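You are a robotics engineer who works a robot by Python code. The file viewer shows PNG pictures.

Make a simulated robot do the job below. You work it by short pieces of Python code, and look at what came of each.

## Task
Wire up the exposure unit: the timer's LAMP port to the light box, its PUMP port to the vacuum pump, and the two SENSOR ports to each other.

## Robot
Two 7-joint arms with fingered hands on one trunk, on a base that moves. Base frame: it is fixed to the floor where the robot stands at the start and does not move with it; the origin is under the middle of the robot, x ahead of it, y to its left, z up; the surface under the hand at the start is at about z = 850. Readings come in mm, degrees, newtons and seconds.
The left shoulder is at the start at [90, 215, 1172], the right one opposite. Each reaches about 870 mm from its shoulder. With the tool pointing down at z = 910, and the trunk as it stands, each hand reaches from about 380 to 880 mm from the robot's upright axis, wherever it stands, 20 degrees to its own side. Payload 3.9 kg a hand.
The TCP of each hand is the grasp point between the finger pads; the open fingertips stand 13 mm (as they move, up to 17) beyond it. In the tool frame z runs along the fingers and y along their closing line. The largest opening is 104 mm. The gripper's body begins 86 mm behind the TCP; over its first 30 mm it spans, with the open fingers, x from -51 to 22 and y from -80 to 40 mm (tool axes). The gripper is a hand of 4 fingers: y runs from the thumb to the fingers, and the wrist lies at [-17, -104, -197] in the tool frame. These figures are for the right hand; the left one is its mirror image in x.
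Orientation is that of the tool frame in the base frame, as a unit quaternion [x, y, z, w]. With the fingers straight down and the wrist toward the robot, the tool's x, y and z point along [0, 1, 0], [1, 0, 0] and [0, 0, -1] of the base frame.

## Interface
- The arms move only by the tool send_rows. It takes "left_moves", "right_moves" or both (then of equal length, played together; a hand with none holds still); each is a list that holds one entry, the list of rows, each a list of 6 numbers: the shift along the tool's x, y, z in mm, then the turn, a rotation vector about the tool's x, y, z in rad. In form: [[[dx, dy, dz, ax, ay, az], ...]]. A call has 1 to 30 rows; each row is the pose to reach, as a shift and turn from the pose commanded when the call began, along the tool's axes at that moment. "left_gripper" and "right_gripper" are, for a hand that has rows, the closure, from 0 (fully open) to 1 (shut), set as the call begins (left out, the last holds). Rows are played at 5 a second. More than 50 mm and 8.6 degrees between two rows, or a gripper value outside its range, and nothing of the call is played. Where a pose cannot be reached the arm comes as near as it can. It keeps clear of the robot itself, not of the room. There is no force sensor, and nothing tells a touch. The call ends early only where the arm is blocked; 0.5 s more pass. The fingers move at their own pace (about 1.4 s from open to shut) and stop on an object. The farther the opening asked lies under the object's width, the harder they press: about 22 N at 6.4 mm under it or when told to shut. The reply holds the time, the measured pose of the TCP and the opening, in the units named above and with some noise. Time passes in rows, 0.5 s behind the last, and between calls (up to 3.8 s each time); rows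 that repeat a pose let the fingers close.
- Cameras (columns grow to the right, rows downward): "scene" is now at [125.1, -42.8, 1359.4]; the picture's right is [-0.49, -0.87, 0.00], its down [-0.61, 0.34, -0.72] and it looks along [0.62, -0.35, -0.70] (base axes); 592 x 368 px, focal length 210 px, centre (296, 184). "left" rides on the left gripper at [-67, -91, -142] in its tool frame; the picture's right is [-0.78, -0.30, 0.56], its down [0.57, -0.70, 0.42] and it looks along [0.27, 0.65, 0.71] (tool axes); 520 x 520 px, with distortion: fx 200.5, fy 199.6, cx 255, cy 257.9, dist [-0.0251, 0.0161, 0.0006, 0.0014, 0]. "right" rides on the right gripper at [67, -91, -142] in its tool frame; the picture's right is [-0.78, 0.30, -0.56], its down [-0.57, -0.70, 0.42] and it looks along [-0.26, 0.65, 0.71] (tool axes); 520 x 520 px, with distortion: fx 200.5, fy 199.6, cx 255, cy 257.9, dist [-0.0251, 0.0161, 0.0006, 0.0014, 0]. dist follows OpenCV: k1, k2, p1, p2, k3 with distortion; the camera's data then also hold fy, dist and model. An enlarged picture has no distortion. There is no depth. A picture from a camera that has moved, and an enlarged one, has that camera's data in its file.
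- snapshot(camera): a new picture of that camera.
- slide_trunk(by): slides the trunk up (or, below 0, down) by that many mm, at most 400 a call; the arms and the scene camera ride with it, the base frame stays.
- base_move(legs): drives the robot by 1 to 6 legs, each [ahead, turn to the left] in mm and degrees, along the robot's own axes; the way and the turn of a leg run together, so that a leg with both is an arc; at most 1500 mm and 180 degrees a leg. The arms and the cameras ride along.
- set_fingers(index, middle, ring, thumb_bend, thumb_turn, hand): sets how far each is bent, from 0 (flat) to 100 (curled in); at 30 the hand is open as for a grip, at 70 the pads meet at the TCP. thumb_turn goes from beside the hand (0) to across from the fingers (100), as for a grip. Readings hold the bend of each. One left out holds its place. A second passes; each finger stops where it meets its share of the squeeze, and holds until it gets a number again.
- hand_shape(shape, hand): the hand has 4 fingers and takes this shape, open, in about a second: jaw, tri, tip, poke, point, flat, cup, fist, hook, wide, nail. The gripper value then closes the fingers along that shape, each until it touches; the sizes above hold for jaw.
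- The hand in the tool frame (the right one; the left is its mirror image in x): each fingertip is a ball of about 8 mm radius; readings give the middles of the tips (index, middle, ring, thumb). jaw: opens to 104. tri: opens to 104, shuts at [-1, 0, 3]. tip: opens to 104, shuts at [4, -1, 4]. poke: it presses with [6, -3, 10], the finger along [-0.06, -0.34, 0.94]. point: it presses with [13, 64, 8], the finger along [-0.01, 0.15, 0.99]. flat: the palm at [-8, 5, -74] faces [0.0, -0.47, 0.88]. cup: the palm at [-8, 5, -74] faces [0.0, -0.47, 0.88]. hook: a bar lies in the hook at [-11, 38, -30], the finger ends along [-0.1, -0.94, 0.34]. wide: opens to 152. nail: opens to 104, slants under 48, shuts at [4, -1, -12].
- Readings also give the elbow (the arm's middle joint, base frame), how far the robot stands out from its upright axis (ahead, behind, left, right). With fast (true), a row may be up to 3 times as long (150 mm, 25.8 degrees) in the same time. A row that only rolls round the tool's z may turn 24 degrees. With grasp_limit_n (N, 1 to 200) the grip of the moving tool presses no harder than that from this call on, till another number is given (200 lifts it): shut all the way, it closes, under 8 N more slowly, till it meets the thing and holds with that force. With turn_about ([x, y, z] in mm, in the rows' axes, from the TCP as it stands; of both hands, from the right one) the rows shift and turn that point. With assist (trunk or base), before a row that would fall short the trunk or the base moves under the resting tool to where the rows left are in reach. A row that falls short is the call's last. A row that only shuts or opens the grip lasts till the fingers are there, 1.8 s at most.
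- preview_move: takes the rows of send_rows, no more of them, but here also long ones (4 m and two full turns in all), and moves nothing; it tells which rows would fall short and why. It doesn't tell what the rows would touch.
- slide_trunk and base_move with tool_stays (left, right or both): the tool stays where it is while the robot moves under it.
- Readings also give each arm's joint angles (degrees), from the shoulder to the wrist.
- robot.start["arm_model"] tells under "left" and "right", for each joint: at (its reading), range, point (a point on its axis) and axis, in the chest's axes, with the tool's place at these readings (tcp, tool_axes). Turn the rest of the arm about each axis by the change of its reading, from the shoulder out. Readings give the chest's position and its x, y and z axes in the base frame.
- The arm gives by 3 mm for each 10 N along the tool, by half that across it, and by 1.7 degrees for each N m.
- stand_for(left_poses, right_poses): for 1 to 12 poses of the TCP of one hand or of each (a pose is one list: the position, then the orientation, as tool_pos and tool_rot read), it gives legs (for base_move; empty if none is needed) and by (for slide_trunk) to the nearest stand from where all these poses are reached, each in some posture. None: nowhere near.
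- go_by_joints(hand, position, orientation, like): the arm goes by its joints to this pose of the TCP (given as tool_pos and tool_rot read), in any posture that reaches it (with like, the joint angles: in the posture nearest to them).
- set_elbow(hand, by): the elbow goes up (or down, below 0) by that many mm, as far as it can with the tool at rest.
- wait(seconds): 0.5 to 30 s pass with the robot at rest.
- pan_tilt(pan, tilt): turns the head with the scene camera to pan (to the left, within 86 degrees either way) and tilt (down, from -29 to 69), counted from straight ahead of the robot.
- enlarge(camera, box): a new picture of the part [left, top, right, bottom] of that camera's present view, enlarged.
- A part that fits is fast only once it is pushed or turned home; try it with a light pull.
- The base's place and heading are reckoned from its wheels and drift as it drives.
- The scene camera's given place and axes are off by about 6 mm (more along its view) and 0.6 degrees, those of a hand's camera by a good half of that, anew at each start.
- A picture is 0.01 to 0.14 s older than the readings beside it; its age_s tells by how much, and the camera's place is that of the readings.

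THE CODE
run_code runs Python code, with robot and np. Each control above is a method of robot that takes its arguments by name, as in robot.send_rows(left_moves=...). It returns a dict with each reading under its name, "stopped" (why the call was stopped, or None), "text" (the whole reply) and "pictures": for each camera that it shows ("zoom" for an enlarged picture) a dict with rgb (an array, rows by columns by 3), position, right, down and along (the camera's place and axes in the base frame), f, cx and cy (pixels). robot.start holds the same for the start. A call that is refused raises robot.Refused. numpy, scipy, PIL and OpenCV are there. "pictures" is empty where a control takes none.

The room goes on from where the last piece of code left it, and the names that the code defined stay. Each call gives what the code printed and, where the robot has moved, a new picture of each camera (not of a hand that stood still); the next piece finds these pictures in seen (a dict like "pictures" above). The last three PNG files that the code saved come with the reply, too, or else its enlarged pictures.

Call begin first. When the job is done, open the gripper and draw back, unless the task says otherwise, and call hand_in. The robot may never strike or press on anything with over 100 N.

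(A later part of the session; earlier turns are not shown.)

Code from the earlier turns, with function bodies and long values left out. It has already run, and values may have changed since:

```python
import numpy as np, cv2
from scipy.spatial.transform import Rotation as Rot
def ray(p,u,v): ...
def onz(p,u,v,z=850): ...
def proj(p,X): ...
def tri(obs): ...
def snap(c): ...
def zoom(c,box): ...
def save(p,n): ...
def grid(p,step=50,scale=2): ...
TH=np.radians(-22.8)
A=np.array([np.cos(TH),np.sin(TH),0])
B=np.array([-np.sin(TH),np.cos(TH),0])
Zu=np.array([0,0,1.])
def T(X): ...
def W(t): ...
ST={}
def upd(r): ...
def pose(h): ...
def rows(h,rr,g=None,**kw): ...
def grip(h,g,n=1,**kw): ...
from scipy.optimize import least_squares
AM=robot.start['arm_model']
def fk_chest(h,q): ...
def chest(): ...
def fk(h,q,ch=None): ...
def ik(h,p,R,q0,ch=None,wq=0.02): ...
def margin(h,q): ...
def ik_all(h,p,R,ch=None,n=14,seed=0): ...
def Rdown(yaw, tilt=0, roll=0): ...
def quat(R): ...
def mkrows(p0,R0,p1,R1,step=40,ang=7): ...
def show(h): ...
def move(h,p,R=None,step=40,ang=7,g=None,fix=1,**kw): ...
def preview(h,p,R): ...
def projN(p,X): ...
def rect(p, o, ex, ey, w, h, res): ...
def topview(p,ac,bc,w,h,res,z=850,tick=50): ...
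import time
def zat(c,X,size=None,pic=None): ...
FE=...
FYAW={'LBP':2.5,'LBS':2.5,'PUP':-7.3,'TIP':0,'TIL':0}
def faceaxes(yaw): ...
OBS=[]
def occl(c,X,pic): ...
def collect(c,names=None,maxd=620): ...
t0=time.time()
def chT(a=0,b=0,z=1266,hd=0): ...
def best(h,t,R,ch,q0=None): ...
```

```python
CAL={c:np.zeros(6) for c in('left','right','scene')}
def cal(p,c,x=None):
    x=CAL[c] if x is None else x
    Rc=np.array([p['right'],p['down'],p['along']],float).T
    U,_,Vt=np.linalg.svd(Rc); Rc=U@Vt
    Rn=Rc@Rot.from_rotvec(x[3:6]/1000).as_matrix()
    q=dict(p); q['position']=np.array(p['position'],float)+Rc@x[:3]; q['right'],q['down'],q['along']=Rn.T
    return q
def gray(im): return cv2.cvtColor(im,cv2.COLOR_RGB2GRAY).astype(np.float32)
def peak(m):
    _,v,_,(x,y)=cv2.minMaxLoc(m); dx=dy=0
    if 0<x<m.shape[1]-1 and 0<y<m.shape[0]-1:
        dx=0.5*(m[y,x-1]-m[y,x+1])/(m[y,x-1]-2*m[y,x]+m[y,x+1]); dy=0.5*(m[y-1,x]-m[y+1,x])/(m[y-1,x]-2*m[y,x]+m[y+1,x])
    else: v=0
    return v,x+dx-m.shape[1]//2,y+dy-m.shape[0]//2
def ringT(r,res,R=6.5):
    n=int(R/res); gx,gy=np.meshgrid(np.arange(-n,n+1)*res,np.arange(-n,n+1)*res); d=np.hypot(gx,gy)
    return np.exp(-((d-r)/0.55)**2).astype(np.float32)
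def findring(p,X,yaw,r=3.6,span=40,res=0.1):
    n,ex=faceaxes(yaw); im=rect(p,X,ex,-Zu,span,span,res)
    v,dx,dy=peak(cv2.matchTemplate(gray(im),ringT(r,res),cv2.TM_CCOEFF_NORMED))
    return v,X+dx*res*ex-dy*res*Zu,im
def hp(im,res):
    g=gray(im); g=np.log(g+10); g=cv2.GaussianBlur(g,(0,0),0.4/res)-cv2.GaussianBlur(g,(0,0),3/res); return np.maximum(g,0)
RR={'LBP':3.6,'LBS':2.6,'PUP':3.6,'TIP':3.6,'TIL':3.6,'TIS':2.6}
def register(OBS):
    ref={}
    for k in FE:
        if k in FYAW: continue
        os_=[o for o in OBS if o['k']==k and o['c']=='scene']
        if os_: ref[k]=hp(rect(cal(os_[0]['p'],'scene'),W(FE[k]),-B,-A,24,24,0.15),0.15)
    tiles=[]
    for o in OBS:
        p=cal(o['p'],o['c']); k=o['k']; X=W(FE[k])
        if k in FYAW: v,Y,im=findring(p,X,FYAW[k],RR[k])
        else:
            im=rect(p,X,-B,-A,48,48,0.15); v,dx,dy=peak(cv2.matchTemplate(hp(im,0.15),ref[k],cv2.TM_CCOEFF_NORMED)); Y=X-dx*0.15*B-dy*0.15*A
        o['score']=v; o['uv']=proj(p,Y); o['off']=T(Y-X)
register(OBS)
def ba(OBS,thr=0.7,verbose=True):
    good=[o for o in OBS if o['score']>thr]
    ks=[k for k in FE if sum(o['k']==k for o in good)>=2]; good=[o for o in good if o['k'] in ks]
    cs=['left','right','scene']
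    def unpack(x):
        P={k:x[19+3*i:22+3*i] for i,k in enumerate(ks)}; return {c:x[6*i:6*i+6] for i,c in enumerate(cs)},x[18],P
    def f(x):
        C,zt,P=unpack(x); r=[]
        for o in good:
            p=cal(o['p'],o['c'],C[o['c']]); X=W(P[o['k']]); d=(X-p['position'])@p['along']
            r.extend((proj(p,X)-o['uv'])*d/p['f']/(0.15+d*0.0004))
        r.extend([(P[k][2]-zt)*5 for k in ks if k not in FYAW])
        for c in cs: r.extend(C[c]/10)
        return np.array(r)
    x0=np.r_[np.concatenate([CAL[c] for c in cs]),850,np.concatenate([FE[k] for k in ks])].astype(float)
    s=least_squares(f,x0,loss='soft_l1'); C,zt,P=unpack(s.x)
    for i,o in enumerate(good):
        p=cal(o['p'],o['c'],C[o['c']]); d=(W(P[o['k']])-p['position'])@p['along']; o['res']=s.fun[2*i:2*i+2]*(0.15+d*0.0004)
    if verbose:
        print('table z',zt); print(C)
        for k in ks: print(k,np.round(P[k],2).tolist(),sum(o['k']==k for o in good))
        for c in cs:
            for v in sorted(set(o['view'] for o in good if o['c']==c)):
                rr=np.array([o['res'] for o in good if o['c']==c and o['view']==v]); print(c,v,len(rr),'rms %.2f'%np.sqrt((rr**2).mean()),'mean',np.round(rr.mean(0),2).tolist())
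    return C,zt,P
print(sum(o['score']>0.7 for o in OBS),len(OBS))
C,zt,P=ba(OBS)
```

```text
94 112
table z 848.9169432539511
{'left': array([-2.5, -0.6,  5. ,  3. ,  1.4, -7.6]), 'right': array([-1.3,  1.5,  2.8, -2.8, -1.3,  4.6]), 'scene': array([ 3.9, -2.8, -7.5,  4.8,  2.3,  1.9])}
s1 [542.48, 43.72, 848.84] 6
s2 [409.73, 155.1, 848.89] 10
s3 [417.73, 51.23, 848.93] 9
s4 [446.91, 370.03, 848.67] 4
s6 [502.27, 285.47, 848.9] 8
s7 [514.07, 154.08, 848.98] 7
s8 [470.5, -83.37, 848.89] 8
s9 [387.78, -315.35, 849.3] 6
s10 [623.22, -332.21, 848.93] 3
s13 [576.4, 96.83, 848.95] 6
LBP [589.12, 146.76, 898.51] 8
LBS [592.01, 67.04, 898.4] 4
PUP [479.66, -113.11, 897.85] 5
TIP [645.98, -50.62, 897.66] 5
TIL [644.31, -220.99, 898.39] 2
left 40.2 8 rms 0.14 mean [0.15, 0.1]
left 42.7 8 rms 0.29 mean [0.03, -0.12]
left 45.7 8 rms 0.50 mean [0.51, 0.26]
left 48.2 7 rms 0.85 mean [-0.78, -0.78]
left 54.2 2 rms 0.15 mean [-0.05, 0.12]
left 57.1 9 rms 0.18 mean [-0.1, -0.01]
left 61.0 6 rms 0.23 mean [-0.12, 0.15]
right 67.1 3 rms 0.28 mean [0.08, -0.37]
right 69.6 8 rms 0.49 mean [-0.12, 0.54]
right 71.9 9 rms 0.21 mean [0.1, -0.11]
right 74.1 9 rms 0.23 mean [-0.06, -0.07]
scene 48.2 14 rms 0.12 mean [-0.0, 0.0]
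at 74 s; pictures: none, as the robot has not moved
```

```python
CAL.update(C); 
for k in P: FE[k]=tuple(P[k])
for k in FE:
    if k not in FYAW: FE[k]=(FE[k][0],FE[k][1],zt)
register(OBS); C,zt,P=ba(OBS,verbose=False); CAL.update(C)
for k in P: FE[k]=tuple(P[k])
print(CAL,zt,{k:np.round(FE[k],1).tolist() for k in FYAW})
ZT=zt
def csnap(c): return cal(snap(c),c)
def czat(c,X,size=None):
    z=zat(c,X,size,csnap(c)); return None if z is None else cal(z,c)
for i in range(4):
    upd(robot.wait(seconds=0.5)); p=snap('right'); print(ST['right_tool_pos'],ST['right_tool_rot'],p['position'].tolist(),p['along'].tolist())
move('right',W((480,0,1200)),Rdown(0),fix=0); show('right')
grip('right',0.86,n=8); print(ST['right_fingertips'],ST['right_gripper_width'],ST['right_shape'],ST['right_bend'])
```

```text
{'left': array([-2.5, -0.7,  4.9,  2.8,  1.4, -7.5]), 'right': array([-1.5,  1.3,  2.6, -3. , -1. ,  4.4]), 'scene': array([ 3.8, -2.8, -7.5,  4.9,  2.4,  2.2])} 848.9729360488654 {'LBP': [589.1, 146.8, 898.6], 'LBS': [591.9, 67.0, 898.5], 'PUP': [479.4, -113.0, 898.4], 'TIP': [646.0, -50.6, 897.6], 'TIL': [644.2, -221.0, 898.6]}
[459.2, -125.0, 1050.8] [0.662, 0.733, 0.151, -0.041] [343.8, -107.1, 1188.3] [0.7692, -0.0091, -0.6388]
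[459.2, -125.0, 1050.8] [0.662, 0.733, 0.151, -0.041] [343.8, -107.1, 1188.3] [0.7693, -0.0091, -0.6388]
[459.2, -125.0, 1050.8] [0.662, 0.733, 0.151, -0.041] [343.8, -107.1, 1188.3] [0.7693, -0.0091, -0.6388]
[459.2, -125.0, 1050.8] [0.662, 0.733, 0.151, -0.041] [343.8, -107.1, 1188.3] [0.7693, -0.009, -0.6388]
right T [ 476.6   -0.8 1200.7] x [0.004, 1.0, -0.006] z [-0.002, -0.006, -1.0] w 103.7 q [68.3, 36.0, -46.2, 129.0, 50.5, -115.7, 83.0] elbT [ 350.3 -319.1 1220.5]
[[8.3, 14.3, 4.1], [-10.6, 14.9, 3.9], [-30.0, -6.5, -55.1], [0.9, -16.5, 2.9]] 14.2 tri [64.0, 64.0, 95.0, 65.0, 100.0]
at 81 s; pictures: scene, right
```

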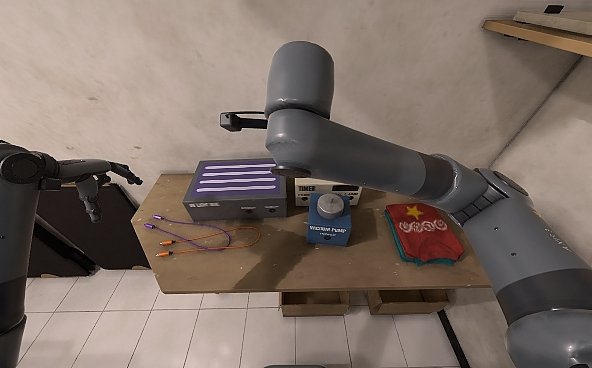

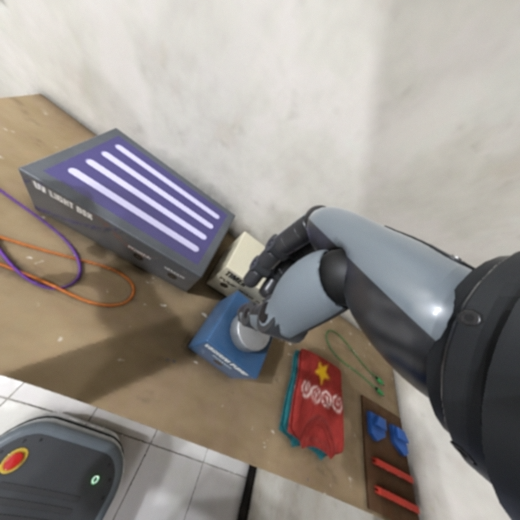

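```python
bc=T(csnap('scene')['position'])[1]
move('right',W((590,bc-18,1230)),Rdown(0,0,-55)); show('right')
p,R=pose('right')
Z=czat('scene',p-R[:,2]*45,200)
im=rect(Z,p-R[:,2]*50,-R[:,0],-R[:,2],160,170,0.2).copy(); ny,nx=im.shape[:2]
for x in (18,22,26): cv2.line(im,(int(nx//2-x/0.2),0),(int(nx//2-x/0.2),ny),(255,0,0),1)
for z in range(-120,30,20): cv2.putText(im,str(z),(5,int(ny//2-(z+50)/0.2)),0,0.5,(255,255,0),1)
save(im,'a.png')
```

```text
right T [ 591.3  -24.9 1231.3] x [0.001, 1.0, 0.005] z [0.821, 0.002, -0.57] w 14.1 q [69.1, 51.9, -76.2, 125.6, -15.0, -86.9, 96.5] elbT [ 322.3 -384.6 1239.1]
at 84 s; pictures: scene, right, a.png
```

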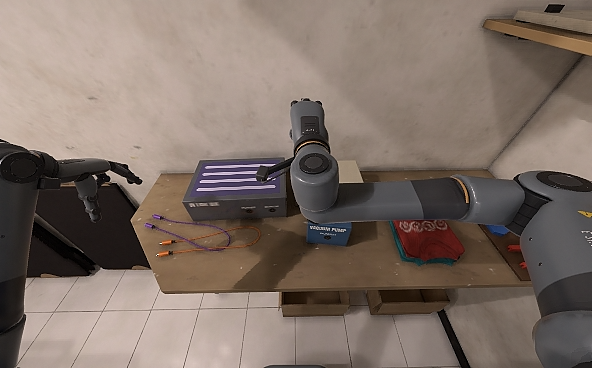

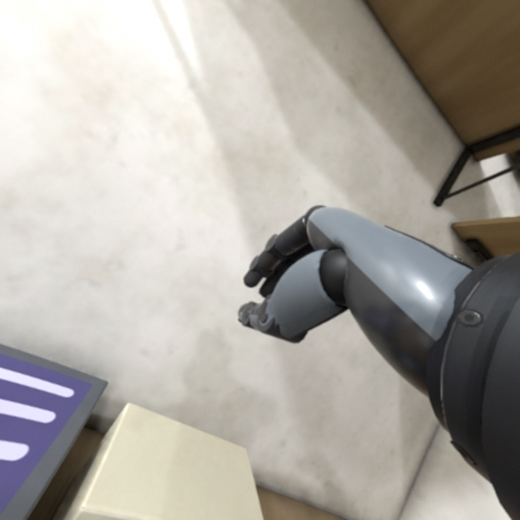

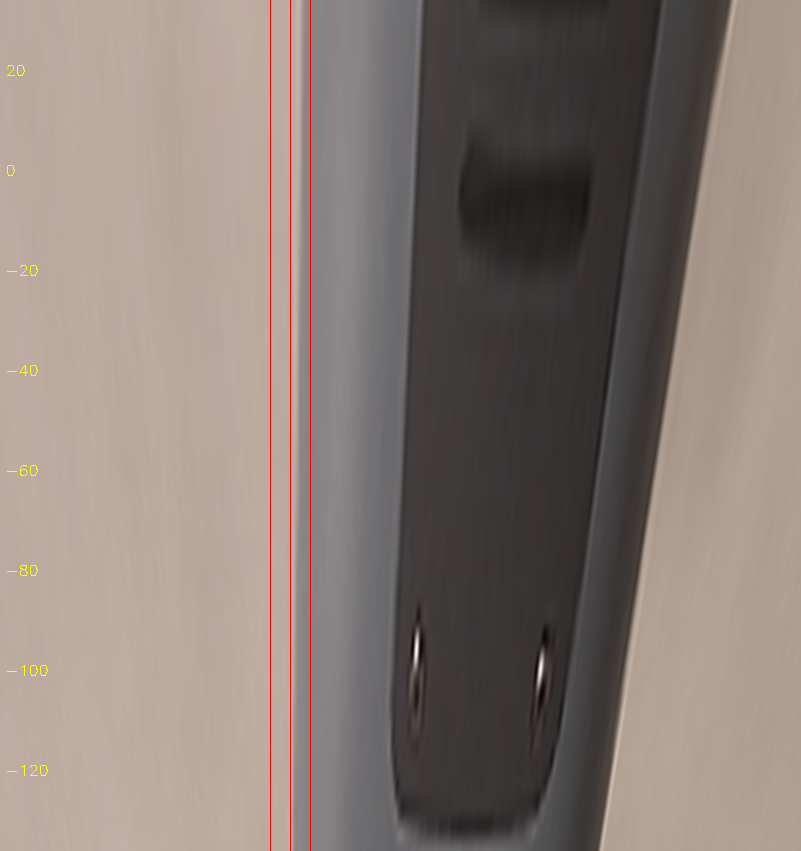

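```python
move('right',W((640,bc-18,1290)),Rdown(0,0,0),fix=1); show('right')
p,R=pose('right')
upd(robot.pan_tilt(pan=0,tilt=25))
def handprofile(h):
    p,R=pose(h)
    Z=czat('scene',p-R[:,2]*45,130)
    im=rect(Z,p-R[:,2]*50,-R[:,0],R[:,2],140,170,0.2).copy(); ny,nx=im.shape[:2]
    for x in (0,18,22,26): cv2.line(im,(int(nx//2-x/0.2),0),(int(nx//2-x/0.2),ny),(255,0,0),1)
    for z in range(-120,30,20): cv2.putText(im,str(z),(5,int(ny//2+(z+50)/0.2)),0,0.5,(255,255,0),1)
    return im
save(handprofile('right'),'a.png')
save(grid(czat('right',p)),'b.png')
```

```text
right T [ 640.2  -24.6 1290.1] x [0.001, 1.0, -0.002] z [0.003, -0.002, -1.0] w 14.1 q [90.5, 40.0, -53.1, 91.3, 62.8, -95.9, 62.9] elbT [ 362.4 -302.7 1327.6]
at 88 s; pictures: scene, right, a.png, b.png
```

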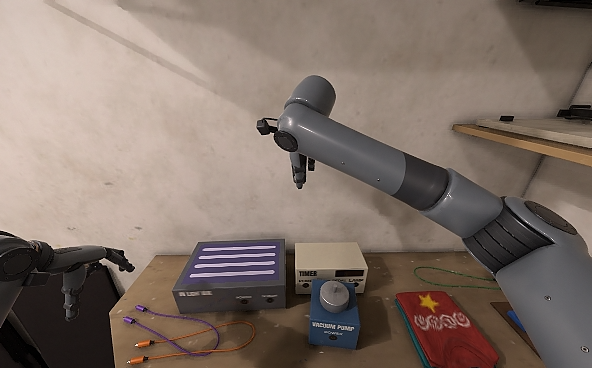

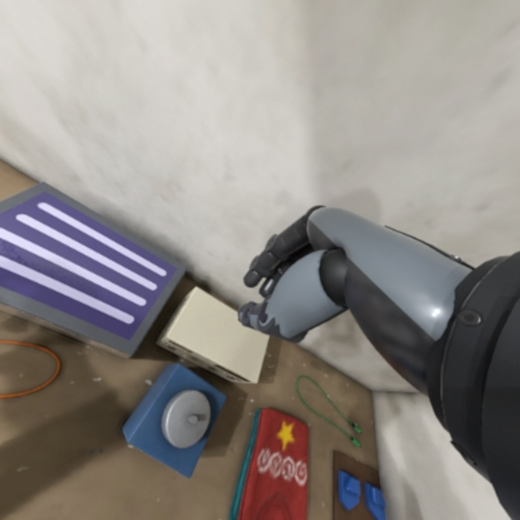

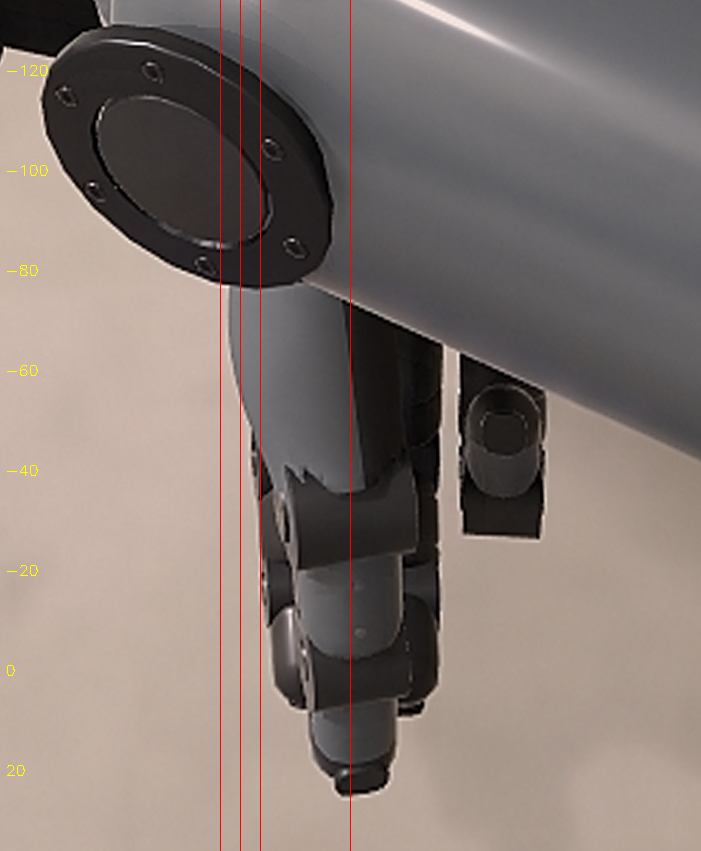

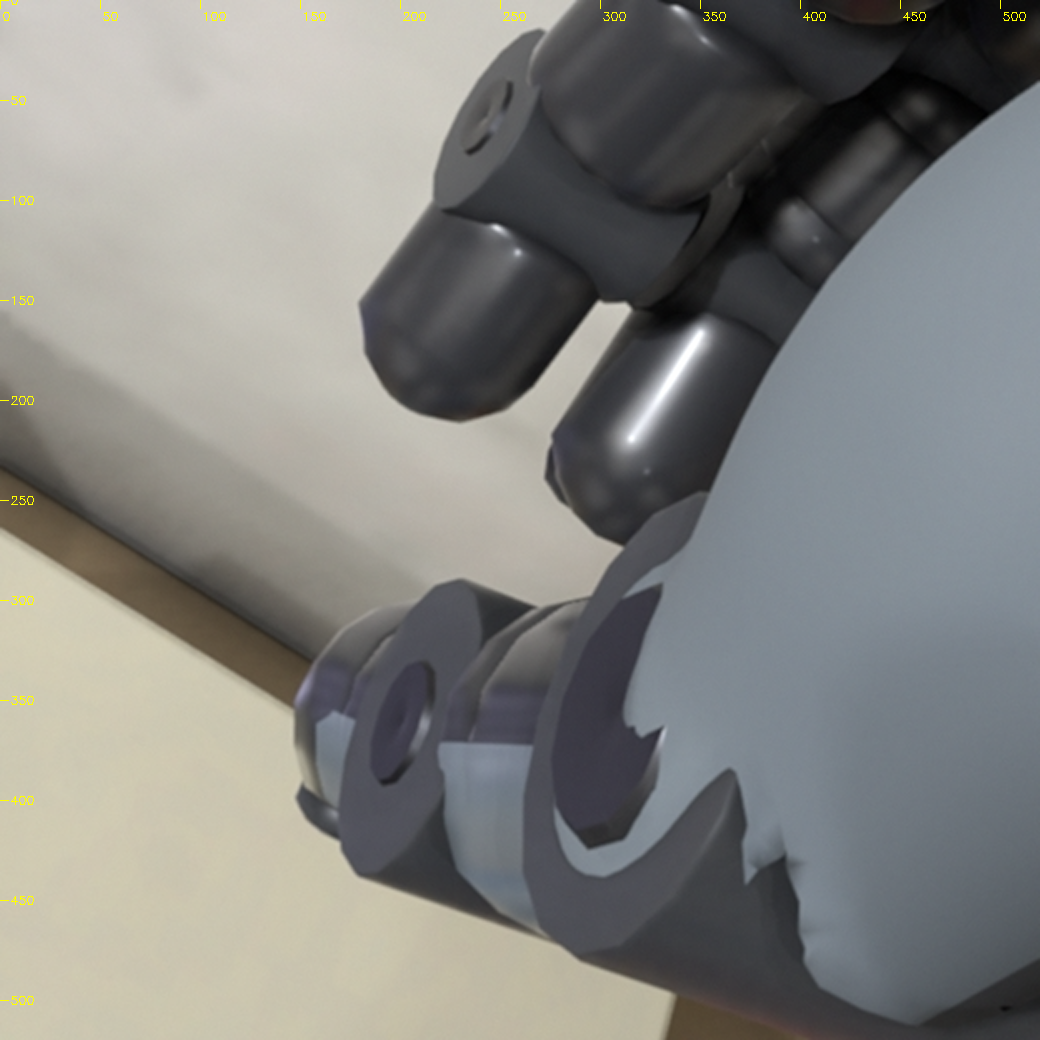

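```python
upd(robot.pan_tilt(pan=-10,tilt=48))
move('right',W((560,-330,1150)),Rdown(20),g=0,fix=0); upd(robot.wait(seconds=0.5)); show('right')
Xp=W((548,-118,960))
Za=czat('right',Xp,170); Zb=czat('scene',Xp-Zu*30,125)
save(grid(Za),'a.png'); save(grid(Zb),'b.png')
save(topview(Za,548,-118,220,220,0.25,950,10),'c.png')
```

```text
right T [ 558.6 -328.5 1150.9] x [-0.343, 0.939, 0.004] z [-0.0, 0.004, -1.0] w 96.7 q [37.3, 95.7, -27.5, 118.5, 90.2, -57.7, 18.3] elbT [ 138.7 -506.2 1311.1]
at 94 s; pictures: scene, right, a.png, b.png, c.png
```

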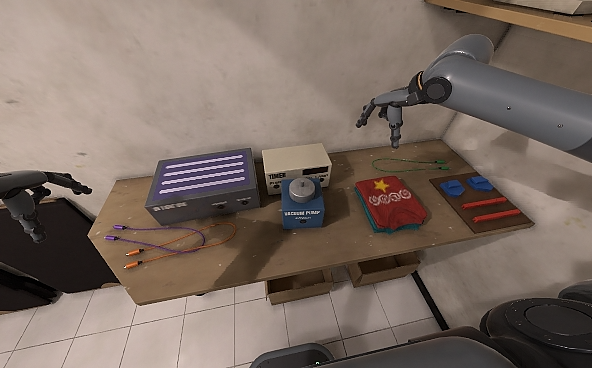

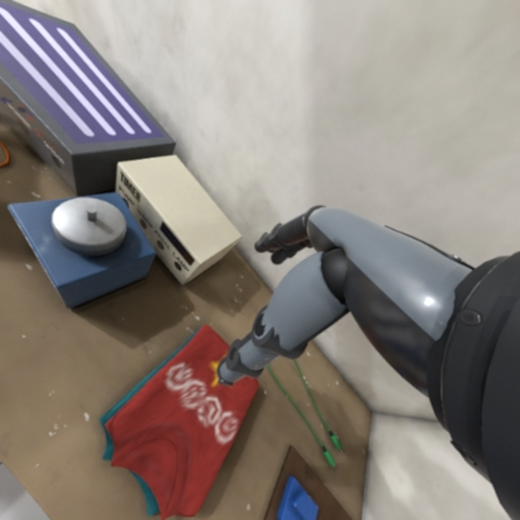

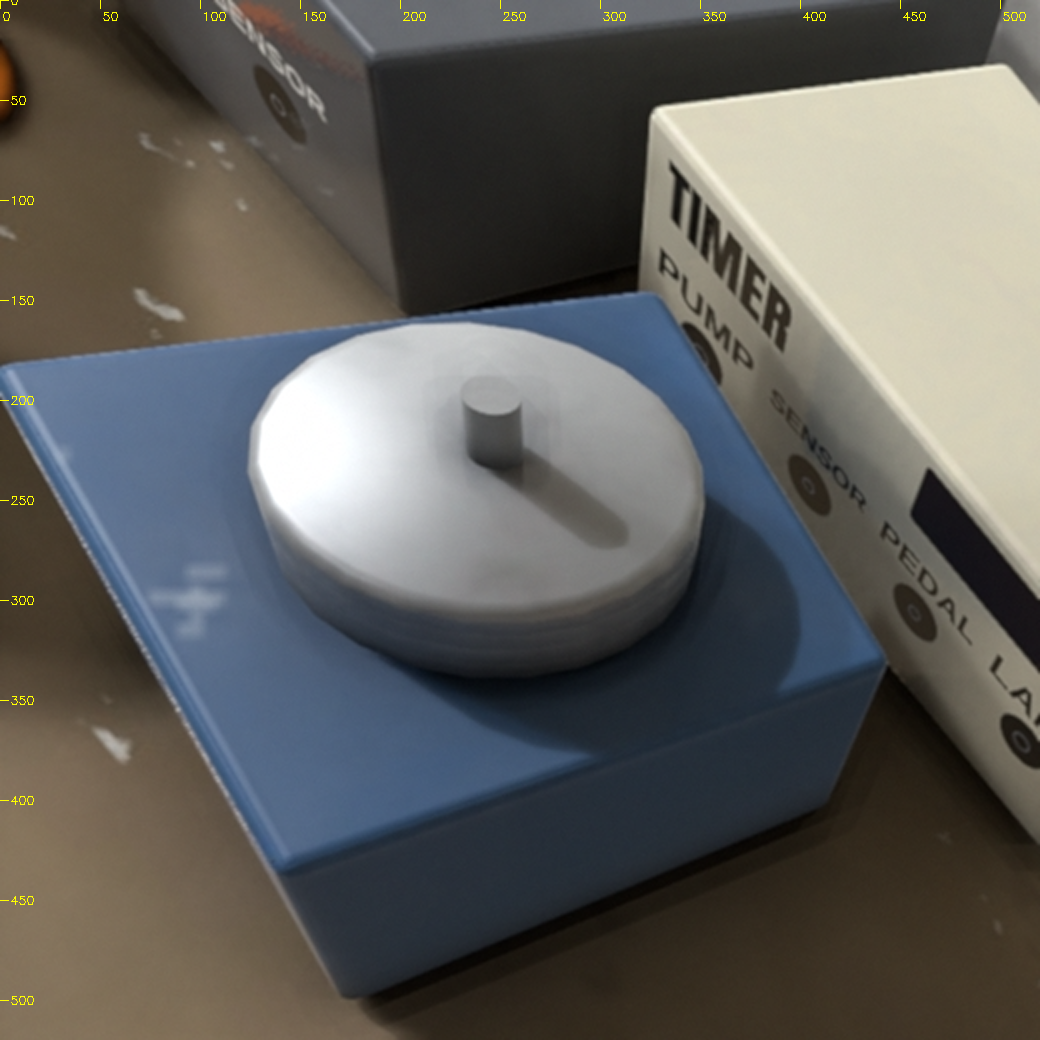

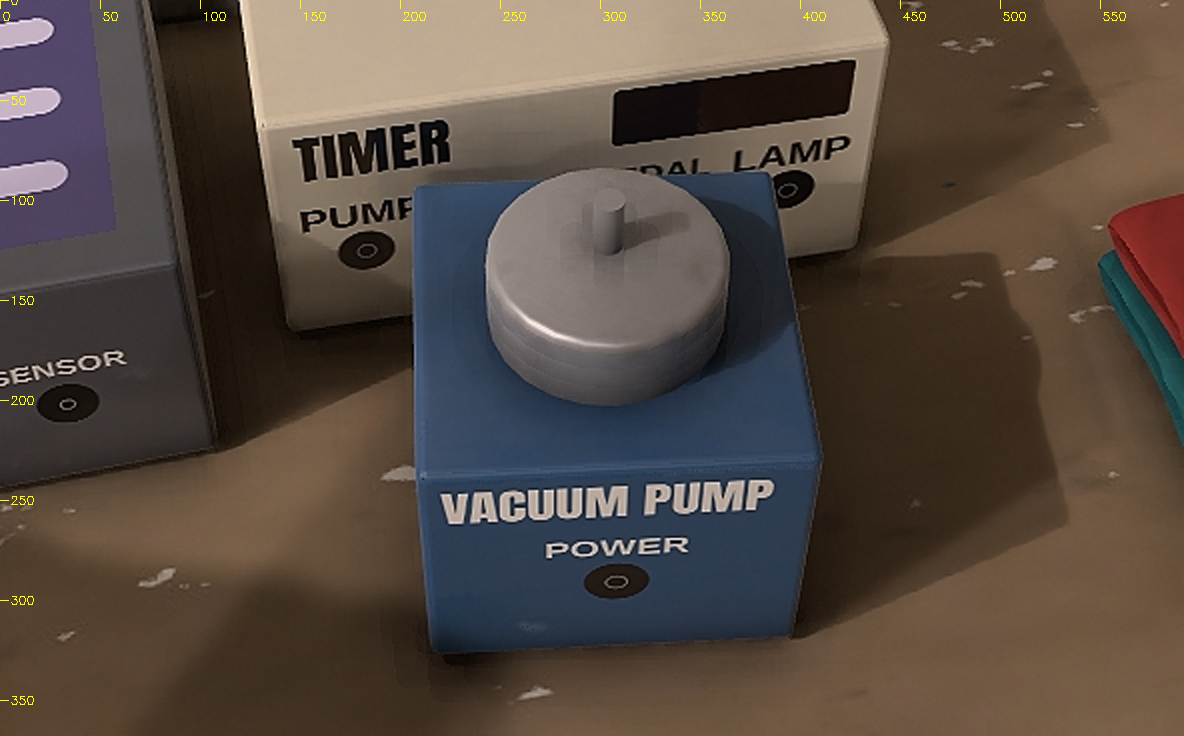

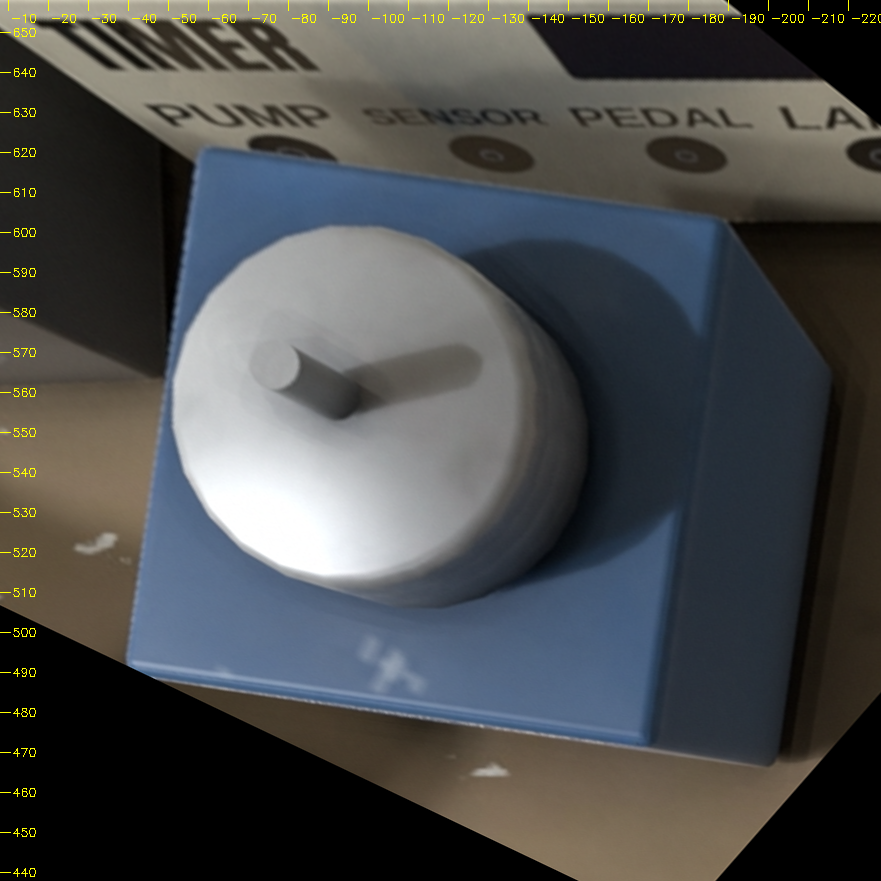

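```python
def tr(*obs,s=2):
    X,e=tri([(p,u/s,v/s) for p,u,v in obs]); return T(X),e
G0={}
for k,o in dict(nipTop=[(Za,491,395),(Zb,609,199)],nipBase=[(Za,494,448),(Zb,609,243)],puTBL=[(Za,657,294),(Zb,415,186)],puTBR=[(Za,886,662),(Zb,770,173)],puTFR=[(Za,283,868),(Zb,819,458)],puTFL=[(Za,0,367),(Zb,418,476)],puBFR=[(Za,346,997),(Zb,792,637)],tiTFL=[(Za,655,111),(Zb,262,125)],lbTFR=[(Za,377,62),(Zb,176,264)],lbS=[(Za,279,104),(Zb,68,404)],tiL=[(Za,1021,741),(Zb,788,190)]).items():
    G0[k],e=tr(*o); print(k,G0[k],e)
print('cap edge',[T(onz(Zb,u/2,v/2,980)) for u,v in[(486,262),(731,262),(609,168)]])
for k,uv in dict(S=(808,485),PE=(914,612)).items():
    o,d=ray(Za,uv[0]/2,uv[1]/2); print(k,T(o+d*(645.3-o@A)/(d@A)))
```

```text
nipTop [ 542.7 -121.8 1020.5] [0.0, 0.0]
nipBase [ 542.4 -121.9 1000.6] [0.5, 0.5]
puTBL [614.7 -68.  963.2] [0.0, 0.0]
puTBR [ 595.9 -193.7  964.2] [0.5, 0.5]
puTFR [ 471.5 -175.1  964.5] [0.3, 0.3]
puTFL [489.9 -49.9 963.4] [0.1, 0.1]
puBFR [ 470.7 -175.4  857.9] [1.1, 1.1]
tiTFL [645.7 -17.4 973.7] [0.2, 0.2]
lbTFR [595.3  18.7 962.5] [0.5, 0.5]
lbS [591.2  66.6 900.1] [0.3, 0.3]
tiL [ 642.7 -219.6  901.4] [0.4, 0.4]
cap edge [array([559.5, -84.4, 980. ]), array([ 543.5, -164.6,  980. ]), array([ 594.1, -134. ,  980. ])]
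S [ 645.3 -105.1  897.4]
PE [ 645.3 -161.2  897.4]
at 94 s; pictures: none, as the robot has not moved
```

```python
PUMP0=np.array([542.8,-121.7]); PUMPYAW0=-8.4
move('right',W((543,-122,1090)),Rdown(40),g=0); show('right')
move('right',W((543,-122,1020)),Rdown(40),step=20); show('right'); print(ST['right_fingertips'])
save(grid(czat('right',W((543,-122,1000)),220)),'a.png')
```

```text
right T [ 543.  -122.9 1089.4] x [-0.642, 0.767, -0.006] z [0.005, -0.003, -1.0] w 96.7 q [48.8, 67.4, -42.9, 125.7, 68.8, -65.3, 25.2] elbT [ 244.9 -461.5 1218. ]
right T [ 542.6 -121.5 1022.5] x [-0.636, 0.772, 0.001] z [-0.005, -0.003, -1.0] w 96.7 q [43.2, 65.0, -48.6, 123.9, 59.7, -59.3, 25.9] elbT [ 235.9 -457.3 1195.8]
[[12.7, 58.0, 2.8], [-11.2, 60.4, 4.1], [-30.0, -6.5, -55.1], [-0.5, -60.3, 1.3]]
at 101 s; pictures: scene, right, a.png
```

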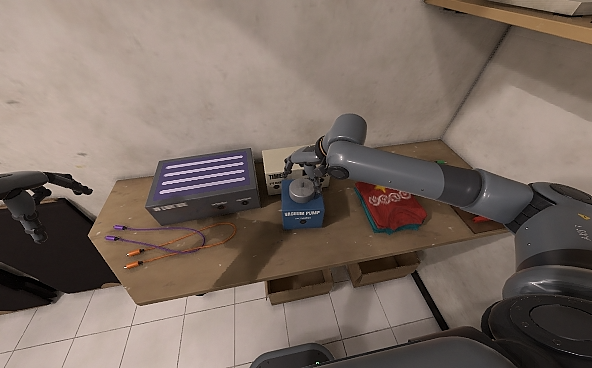

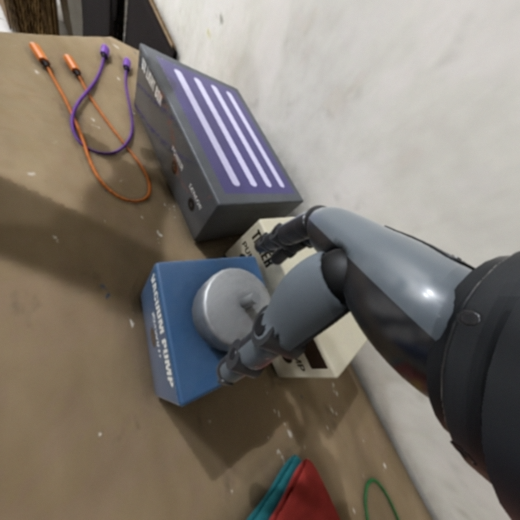

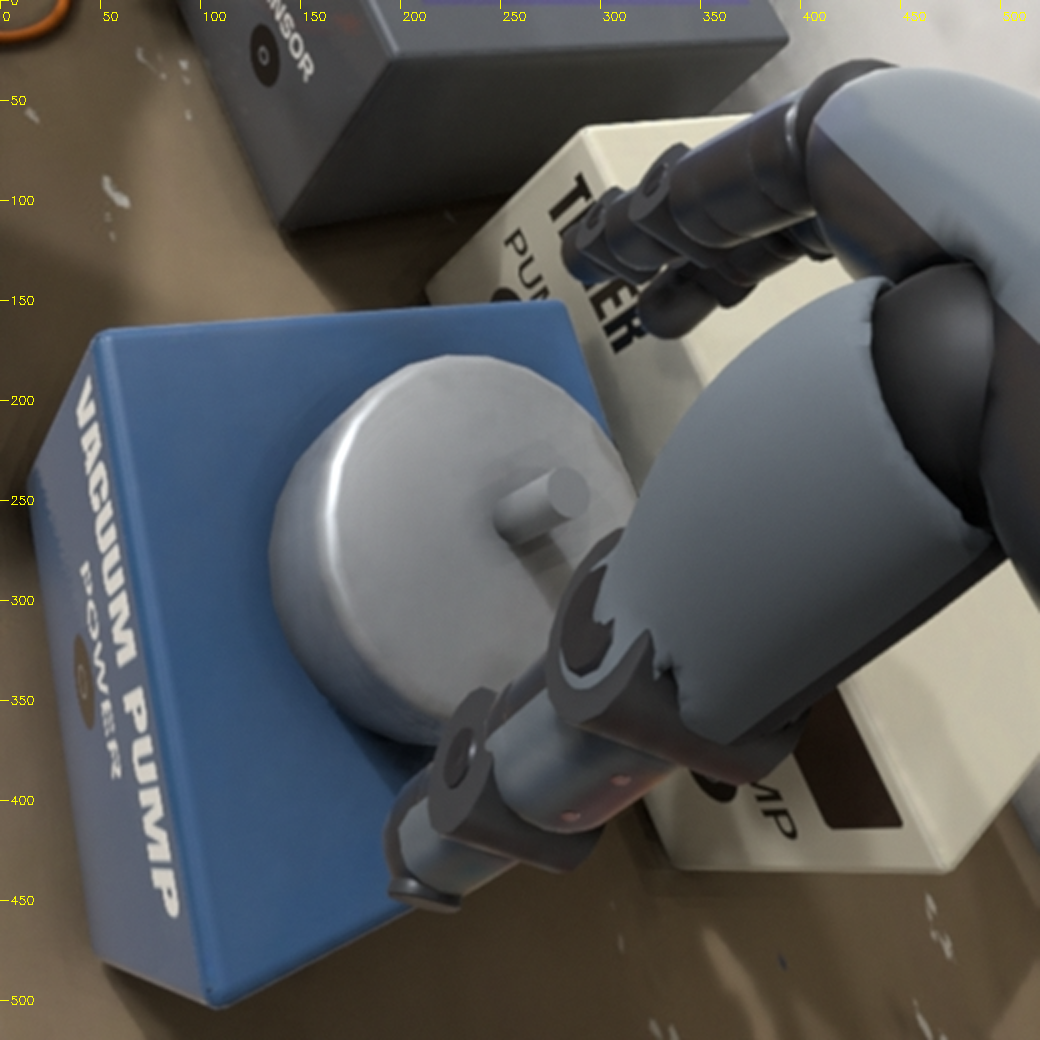

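```python
def move(h,p,R=None,step=40,ang=7,g=None,fix=1,settle=2,**kw):
    p=np.array(p,float)
    if R is None: R=pose(h)[1]
    for it in range(1+fix):
        p0,R0=pose(h)
        if it and np.linalg.norm(p-p0)<0.35 and Rot.from_matrix(R0.T@R).magnitude()<0.004: break
        if it and np.linalg.norm(p-p0)>12: print('far off',T(p-p0)); return False
        rr=mkrows(p0,R0,p,R,step,ang)
        while len(rr)+settle>30:
            r=rows(h,rr[:24]+[rr[23]]*2,g,**kw)
            if r['stopped']: return False
            p0,R0=pose(h); rr=mkrows(p0,R0,p,R,step,ang)
        r=rows(h,rr+[rr[-1]]*settle,g,**kw)
        if r['stopped']: return False
    return True
def shift(h,dT,step=10,settle=2,g=None,**kw):
    p0,R0=pose(h); d=R0.T@W(dT); n=int(max(1,np.ceil(np.linalg.norm(d)/step)))
    rr=[list(d*(i+1)/n)+[0,0,0] for i in range(n)]
    return rows(h,rr+[rr[-1]]*settle,g,**kw)
upd(robot.wait(seconds=0.5))
move('right',W((542.8,-121.7,982)),Rdown(40),step=10); show('right')
grip('right',1.0,n=8); show('right'); print(ST['right_fingertips'])
for i in range(3):
    shift('right',(0,0,4),step=2); show('right')
print(ST['right_fingertips'])
save(grid(czat('scene',W((520,-122,920)),125)),'a.png')
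```

```text
right T [ 542.  -119.6  982.6] x [-0.643, 0.766, 0.004] z [0.001, 0.006, -1.0] w 96.7 q [39.6, 63.1, -51.2, 122.1, 54.4, -55.3, 25.2] elbT [ 226.7 -455.4 1173.4]
right T [ 540.8 -122.4  983.7] x [-0.644, 0.765, 0.001] z [0.0, 0.002, -1.0] w 73.0 q [39.5, 63.2, -51.2, 122.1, 54.5, -55.4, 25.1] elbT [ 226.7 -455.4 1173.4]
[[11.0, 47.5, 6.1], [-10.7, 46.5, 4.0], [-30.0, -5.1, -62.9], [-0.6, -40.8, 2.7]]
right T [ 540.7 -122.5  984. ] x [-0.644, 0.765, 0.003] z [-0.001, 0.002, -1.0] w 73.0 q [39.5, 63.3, -51.1, 122.2, 54.6, -55.4, 25.1] elbT [ 227.2 -456.4 1175.6]
right T [ 540.9 -120.3  983.9] x [-0.646, 0.764, 0.003] z [-0.004, 0.001, -1.0] w 72.0 q [39.6, 63.4, -51.0, 122.4, 54.9, -55.5, 25.1] elbT [ 227.2 -456.4 1175.6]
right T [ 540.2 -121.6  986.9] x [-0.643, 0.766, 0.006] z [-0.005, 0.003, -1.0] w 72.4 q [39.9, 63.5, -50.8, 122.6, 55.4, -56.0, 25.1] elbT [ 227.5 -457.  1179.9]
[[11.0, 47.5, 6.1], [-11.0, 46.9, 4.8], [-29.7, -3.9, -64.6], [-0.3, -41.0, 2.9]]
at 112 s; pictures: scene, right, a.png
```

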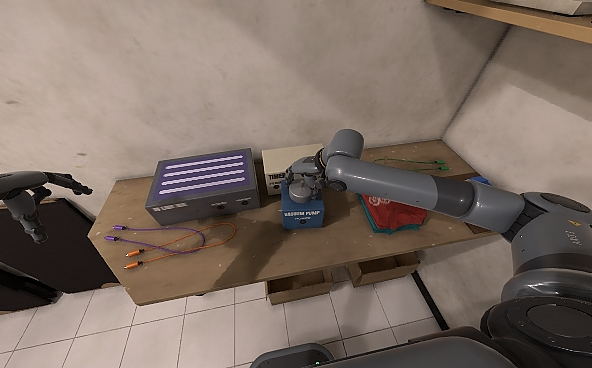

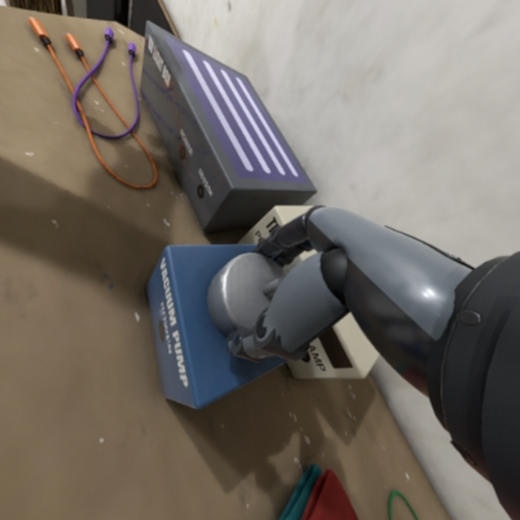

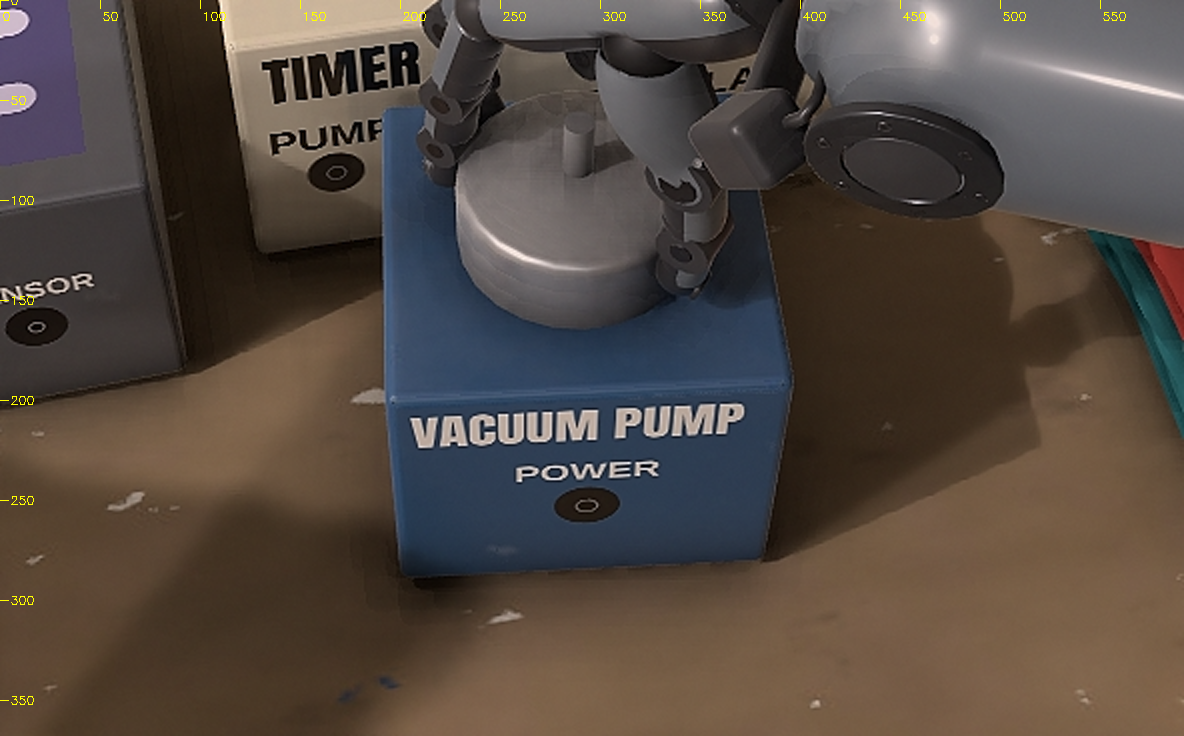

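```python
def fkT(h): return T(fk(h,ST[h+'_joint angles'])[0])
def portpos(c,k,X=None,yaw=None):
    X=W(FE[k]) if X is None else X
    z=czat(c,X); v,Y,im=findring(z,X,FYAW[k] if yaw is None else yaw,RR[k]); return v,T(Y)
print([T(fk('right',q)[0]) for q in([39.5, 63.2, -51.2, 122.1, 54.5, -55.4, 25.1],[39.5, 63.3, -51.1, 122.2, 54.6, -55.4, 25.1],[39.6, 63.4, -51.0, 122.4, 54.9, -55.5, 25.1],[39.9, 63.5, -50.8, 122.6, 55.4, -56.0, 25.1])])
print(portpos('scene','PUP'),ST['chest position'])
for i in range(2):
    shift('right',(-3,0,0),step=1.5); print(T(pose('right')[0]),fkT('right'),ST['right_fingertips'],portpos('scene','PUP'))
save(grid(czat('scene',W((520,-122,920)),125)),'a.png')
```

```text
[array([ 541. , -121.7,  981.1]), array([ 540.9, -121.8,  982. ]), array([ 540.1, -121.1,  983.5]), array([ 539.6, -120.9,  986.4])]
(0.9204263687133789, array([ 479.4, -113.2,  898.5])) [0.6, -1.0, 1262.2]
[ 538.8 -122.   988.5] [ 539.3 -123.6  990.1] [[11.0, 47.5, 6.1], [-11.3, 48.3, 5.3], [-29.7, -3.9, -64.6], [-0.4, -39.8, 2.4]] (0.9233092665672302, array([ 479.4, -113.1,  898.4]))
[ 536.4 -122.8  990.8] [ 536.8 -120.9  991. ] [[11.4, 48.5, 6.1], [-12.2, 48.7, 4.6], [-29.7, -3.9, -64.6], [-0.1, -39.1, 2.8]] (0.9299418330192566, array([ 479.4, -113. ,  898.4]))
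at 115 s; pictures: scene, right, a.png
```

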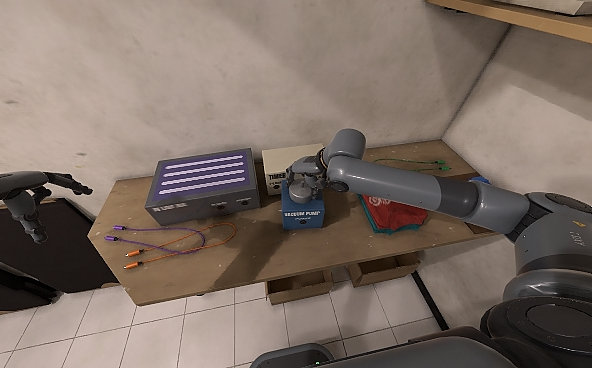

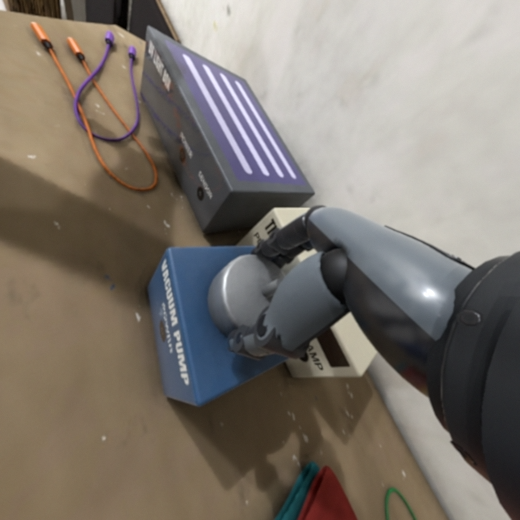

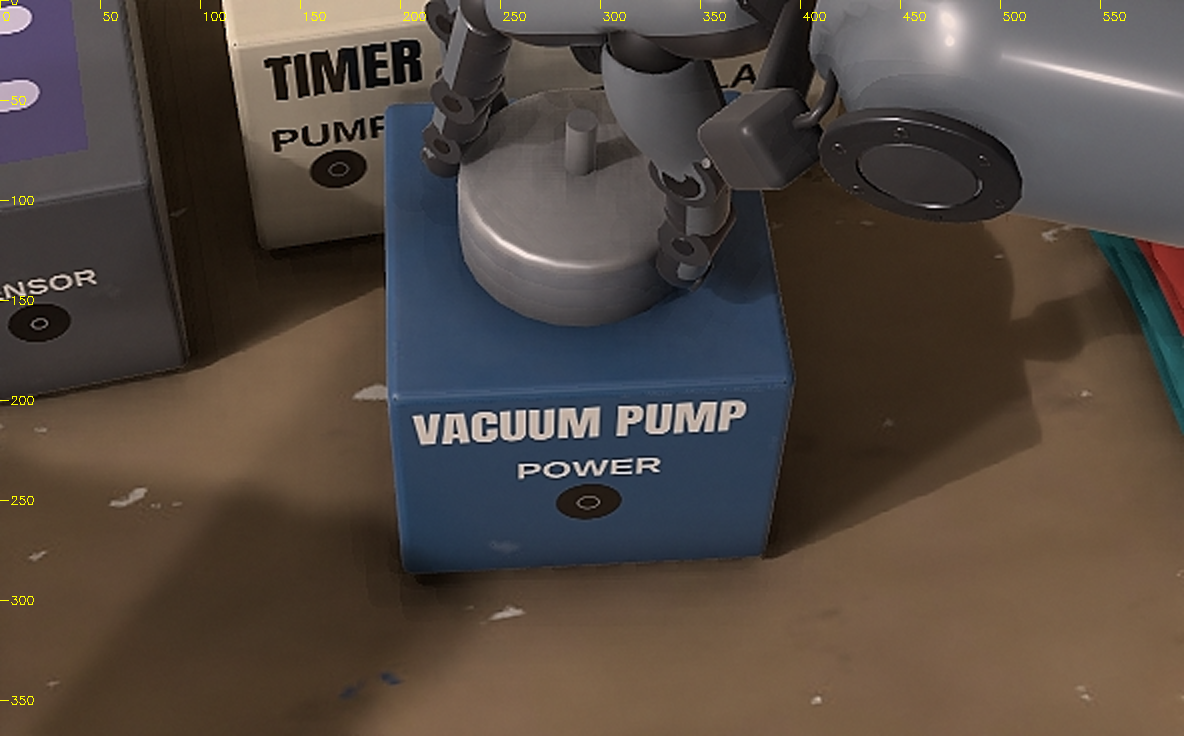

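```python
grip('right',0.0,n=6)
shift('right',(0,0,90),step=25); show('right')
move('right',W((470,-330,1060)),Rdown(50),fix=0); 
move('right',W((500,-300,930)),Rdown(55,15,-20),fix=0); show('right')
save(grid(czat('right',W((560,-180,870)),170)),'a.png')
```

```text
right T [ 534.4 -120.5 1083.6] x [-0.643, 0.766, 0.002] z [0.001, 0.004, -1.0] w 99.0 q [47.5, 68.8, -43.6, 127.6, 67.8, -63.6, 26.4] elbT [ 237.7 -462.7 1223.8]
right T [ 501.6 -298.6  929.9] x [-0.791, 0.554, 0.261] z [-0.006, 0.418, -0.908] w 99.4 q [14.2, 78.9, -28.4, 99.1, 135.1, -47.2, -59.1] elbT [ 126.2 -501.5 1201. ]
at 122 s; pictures: scene, right, a.png
```

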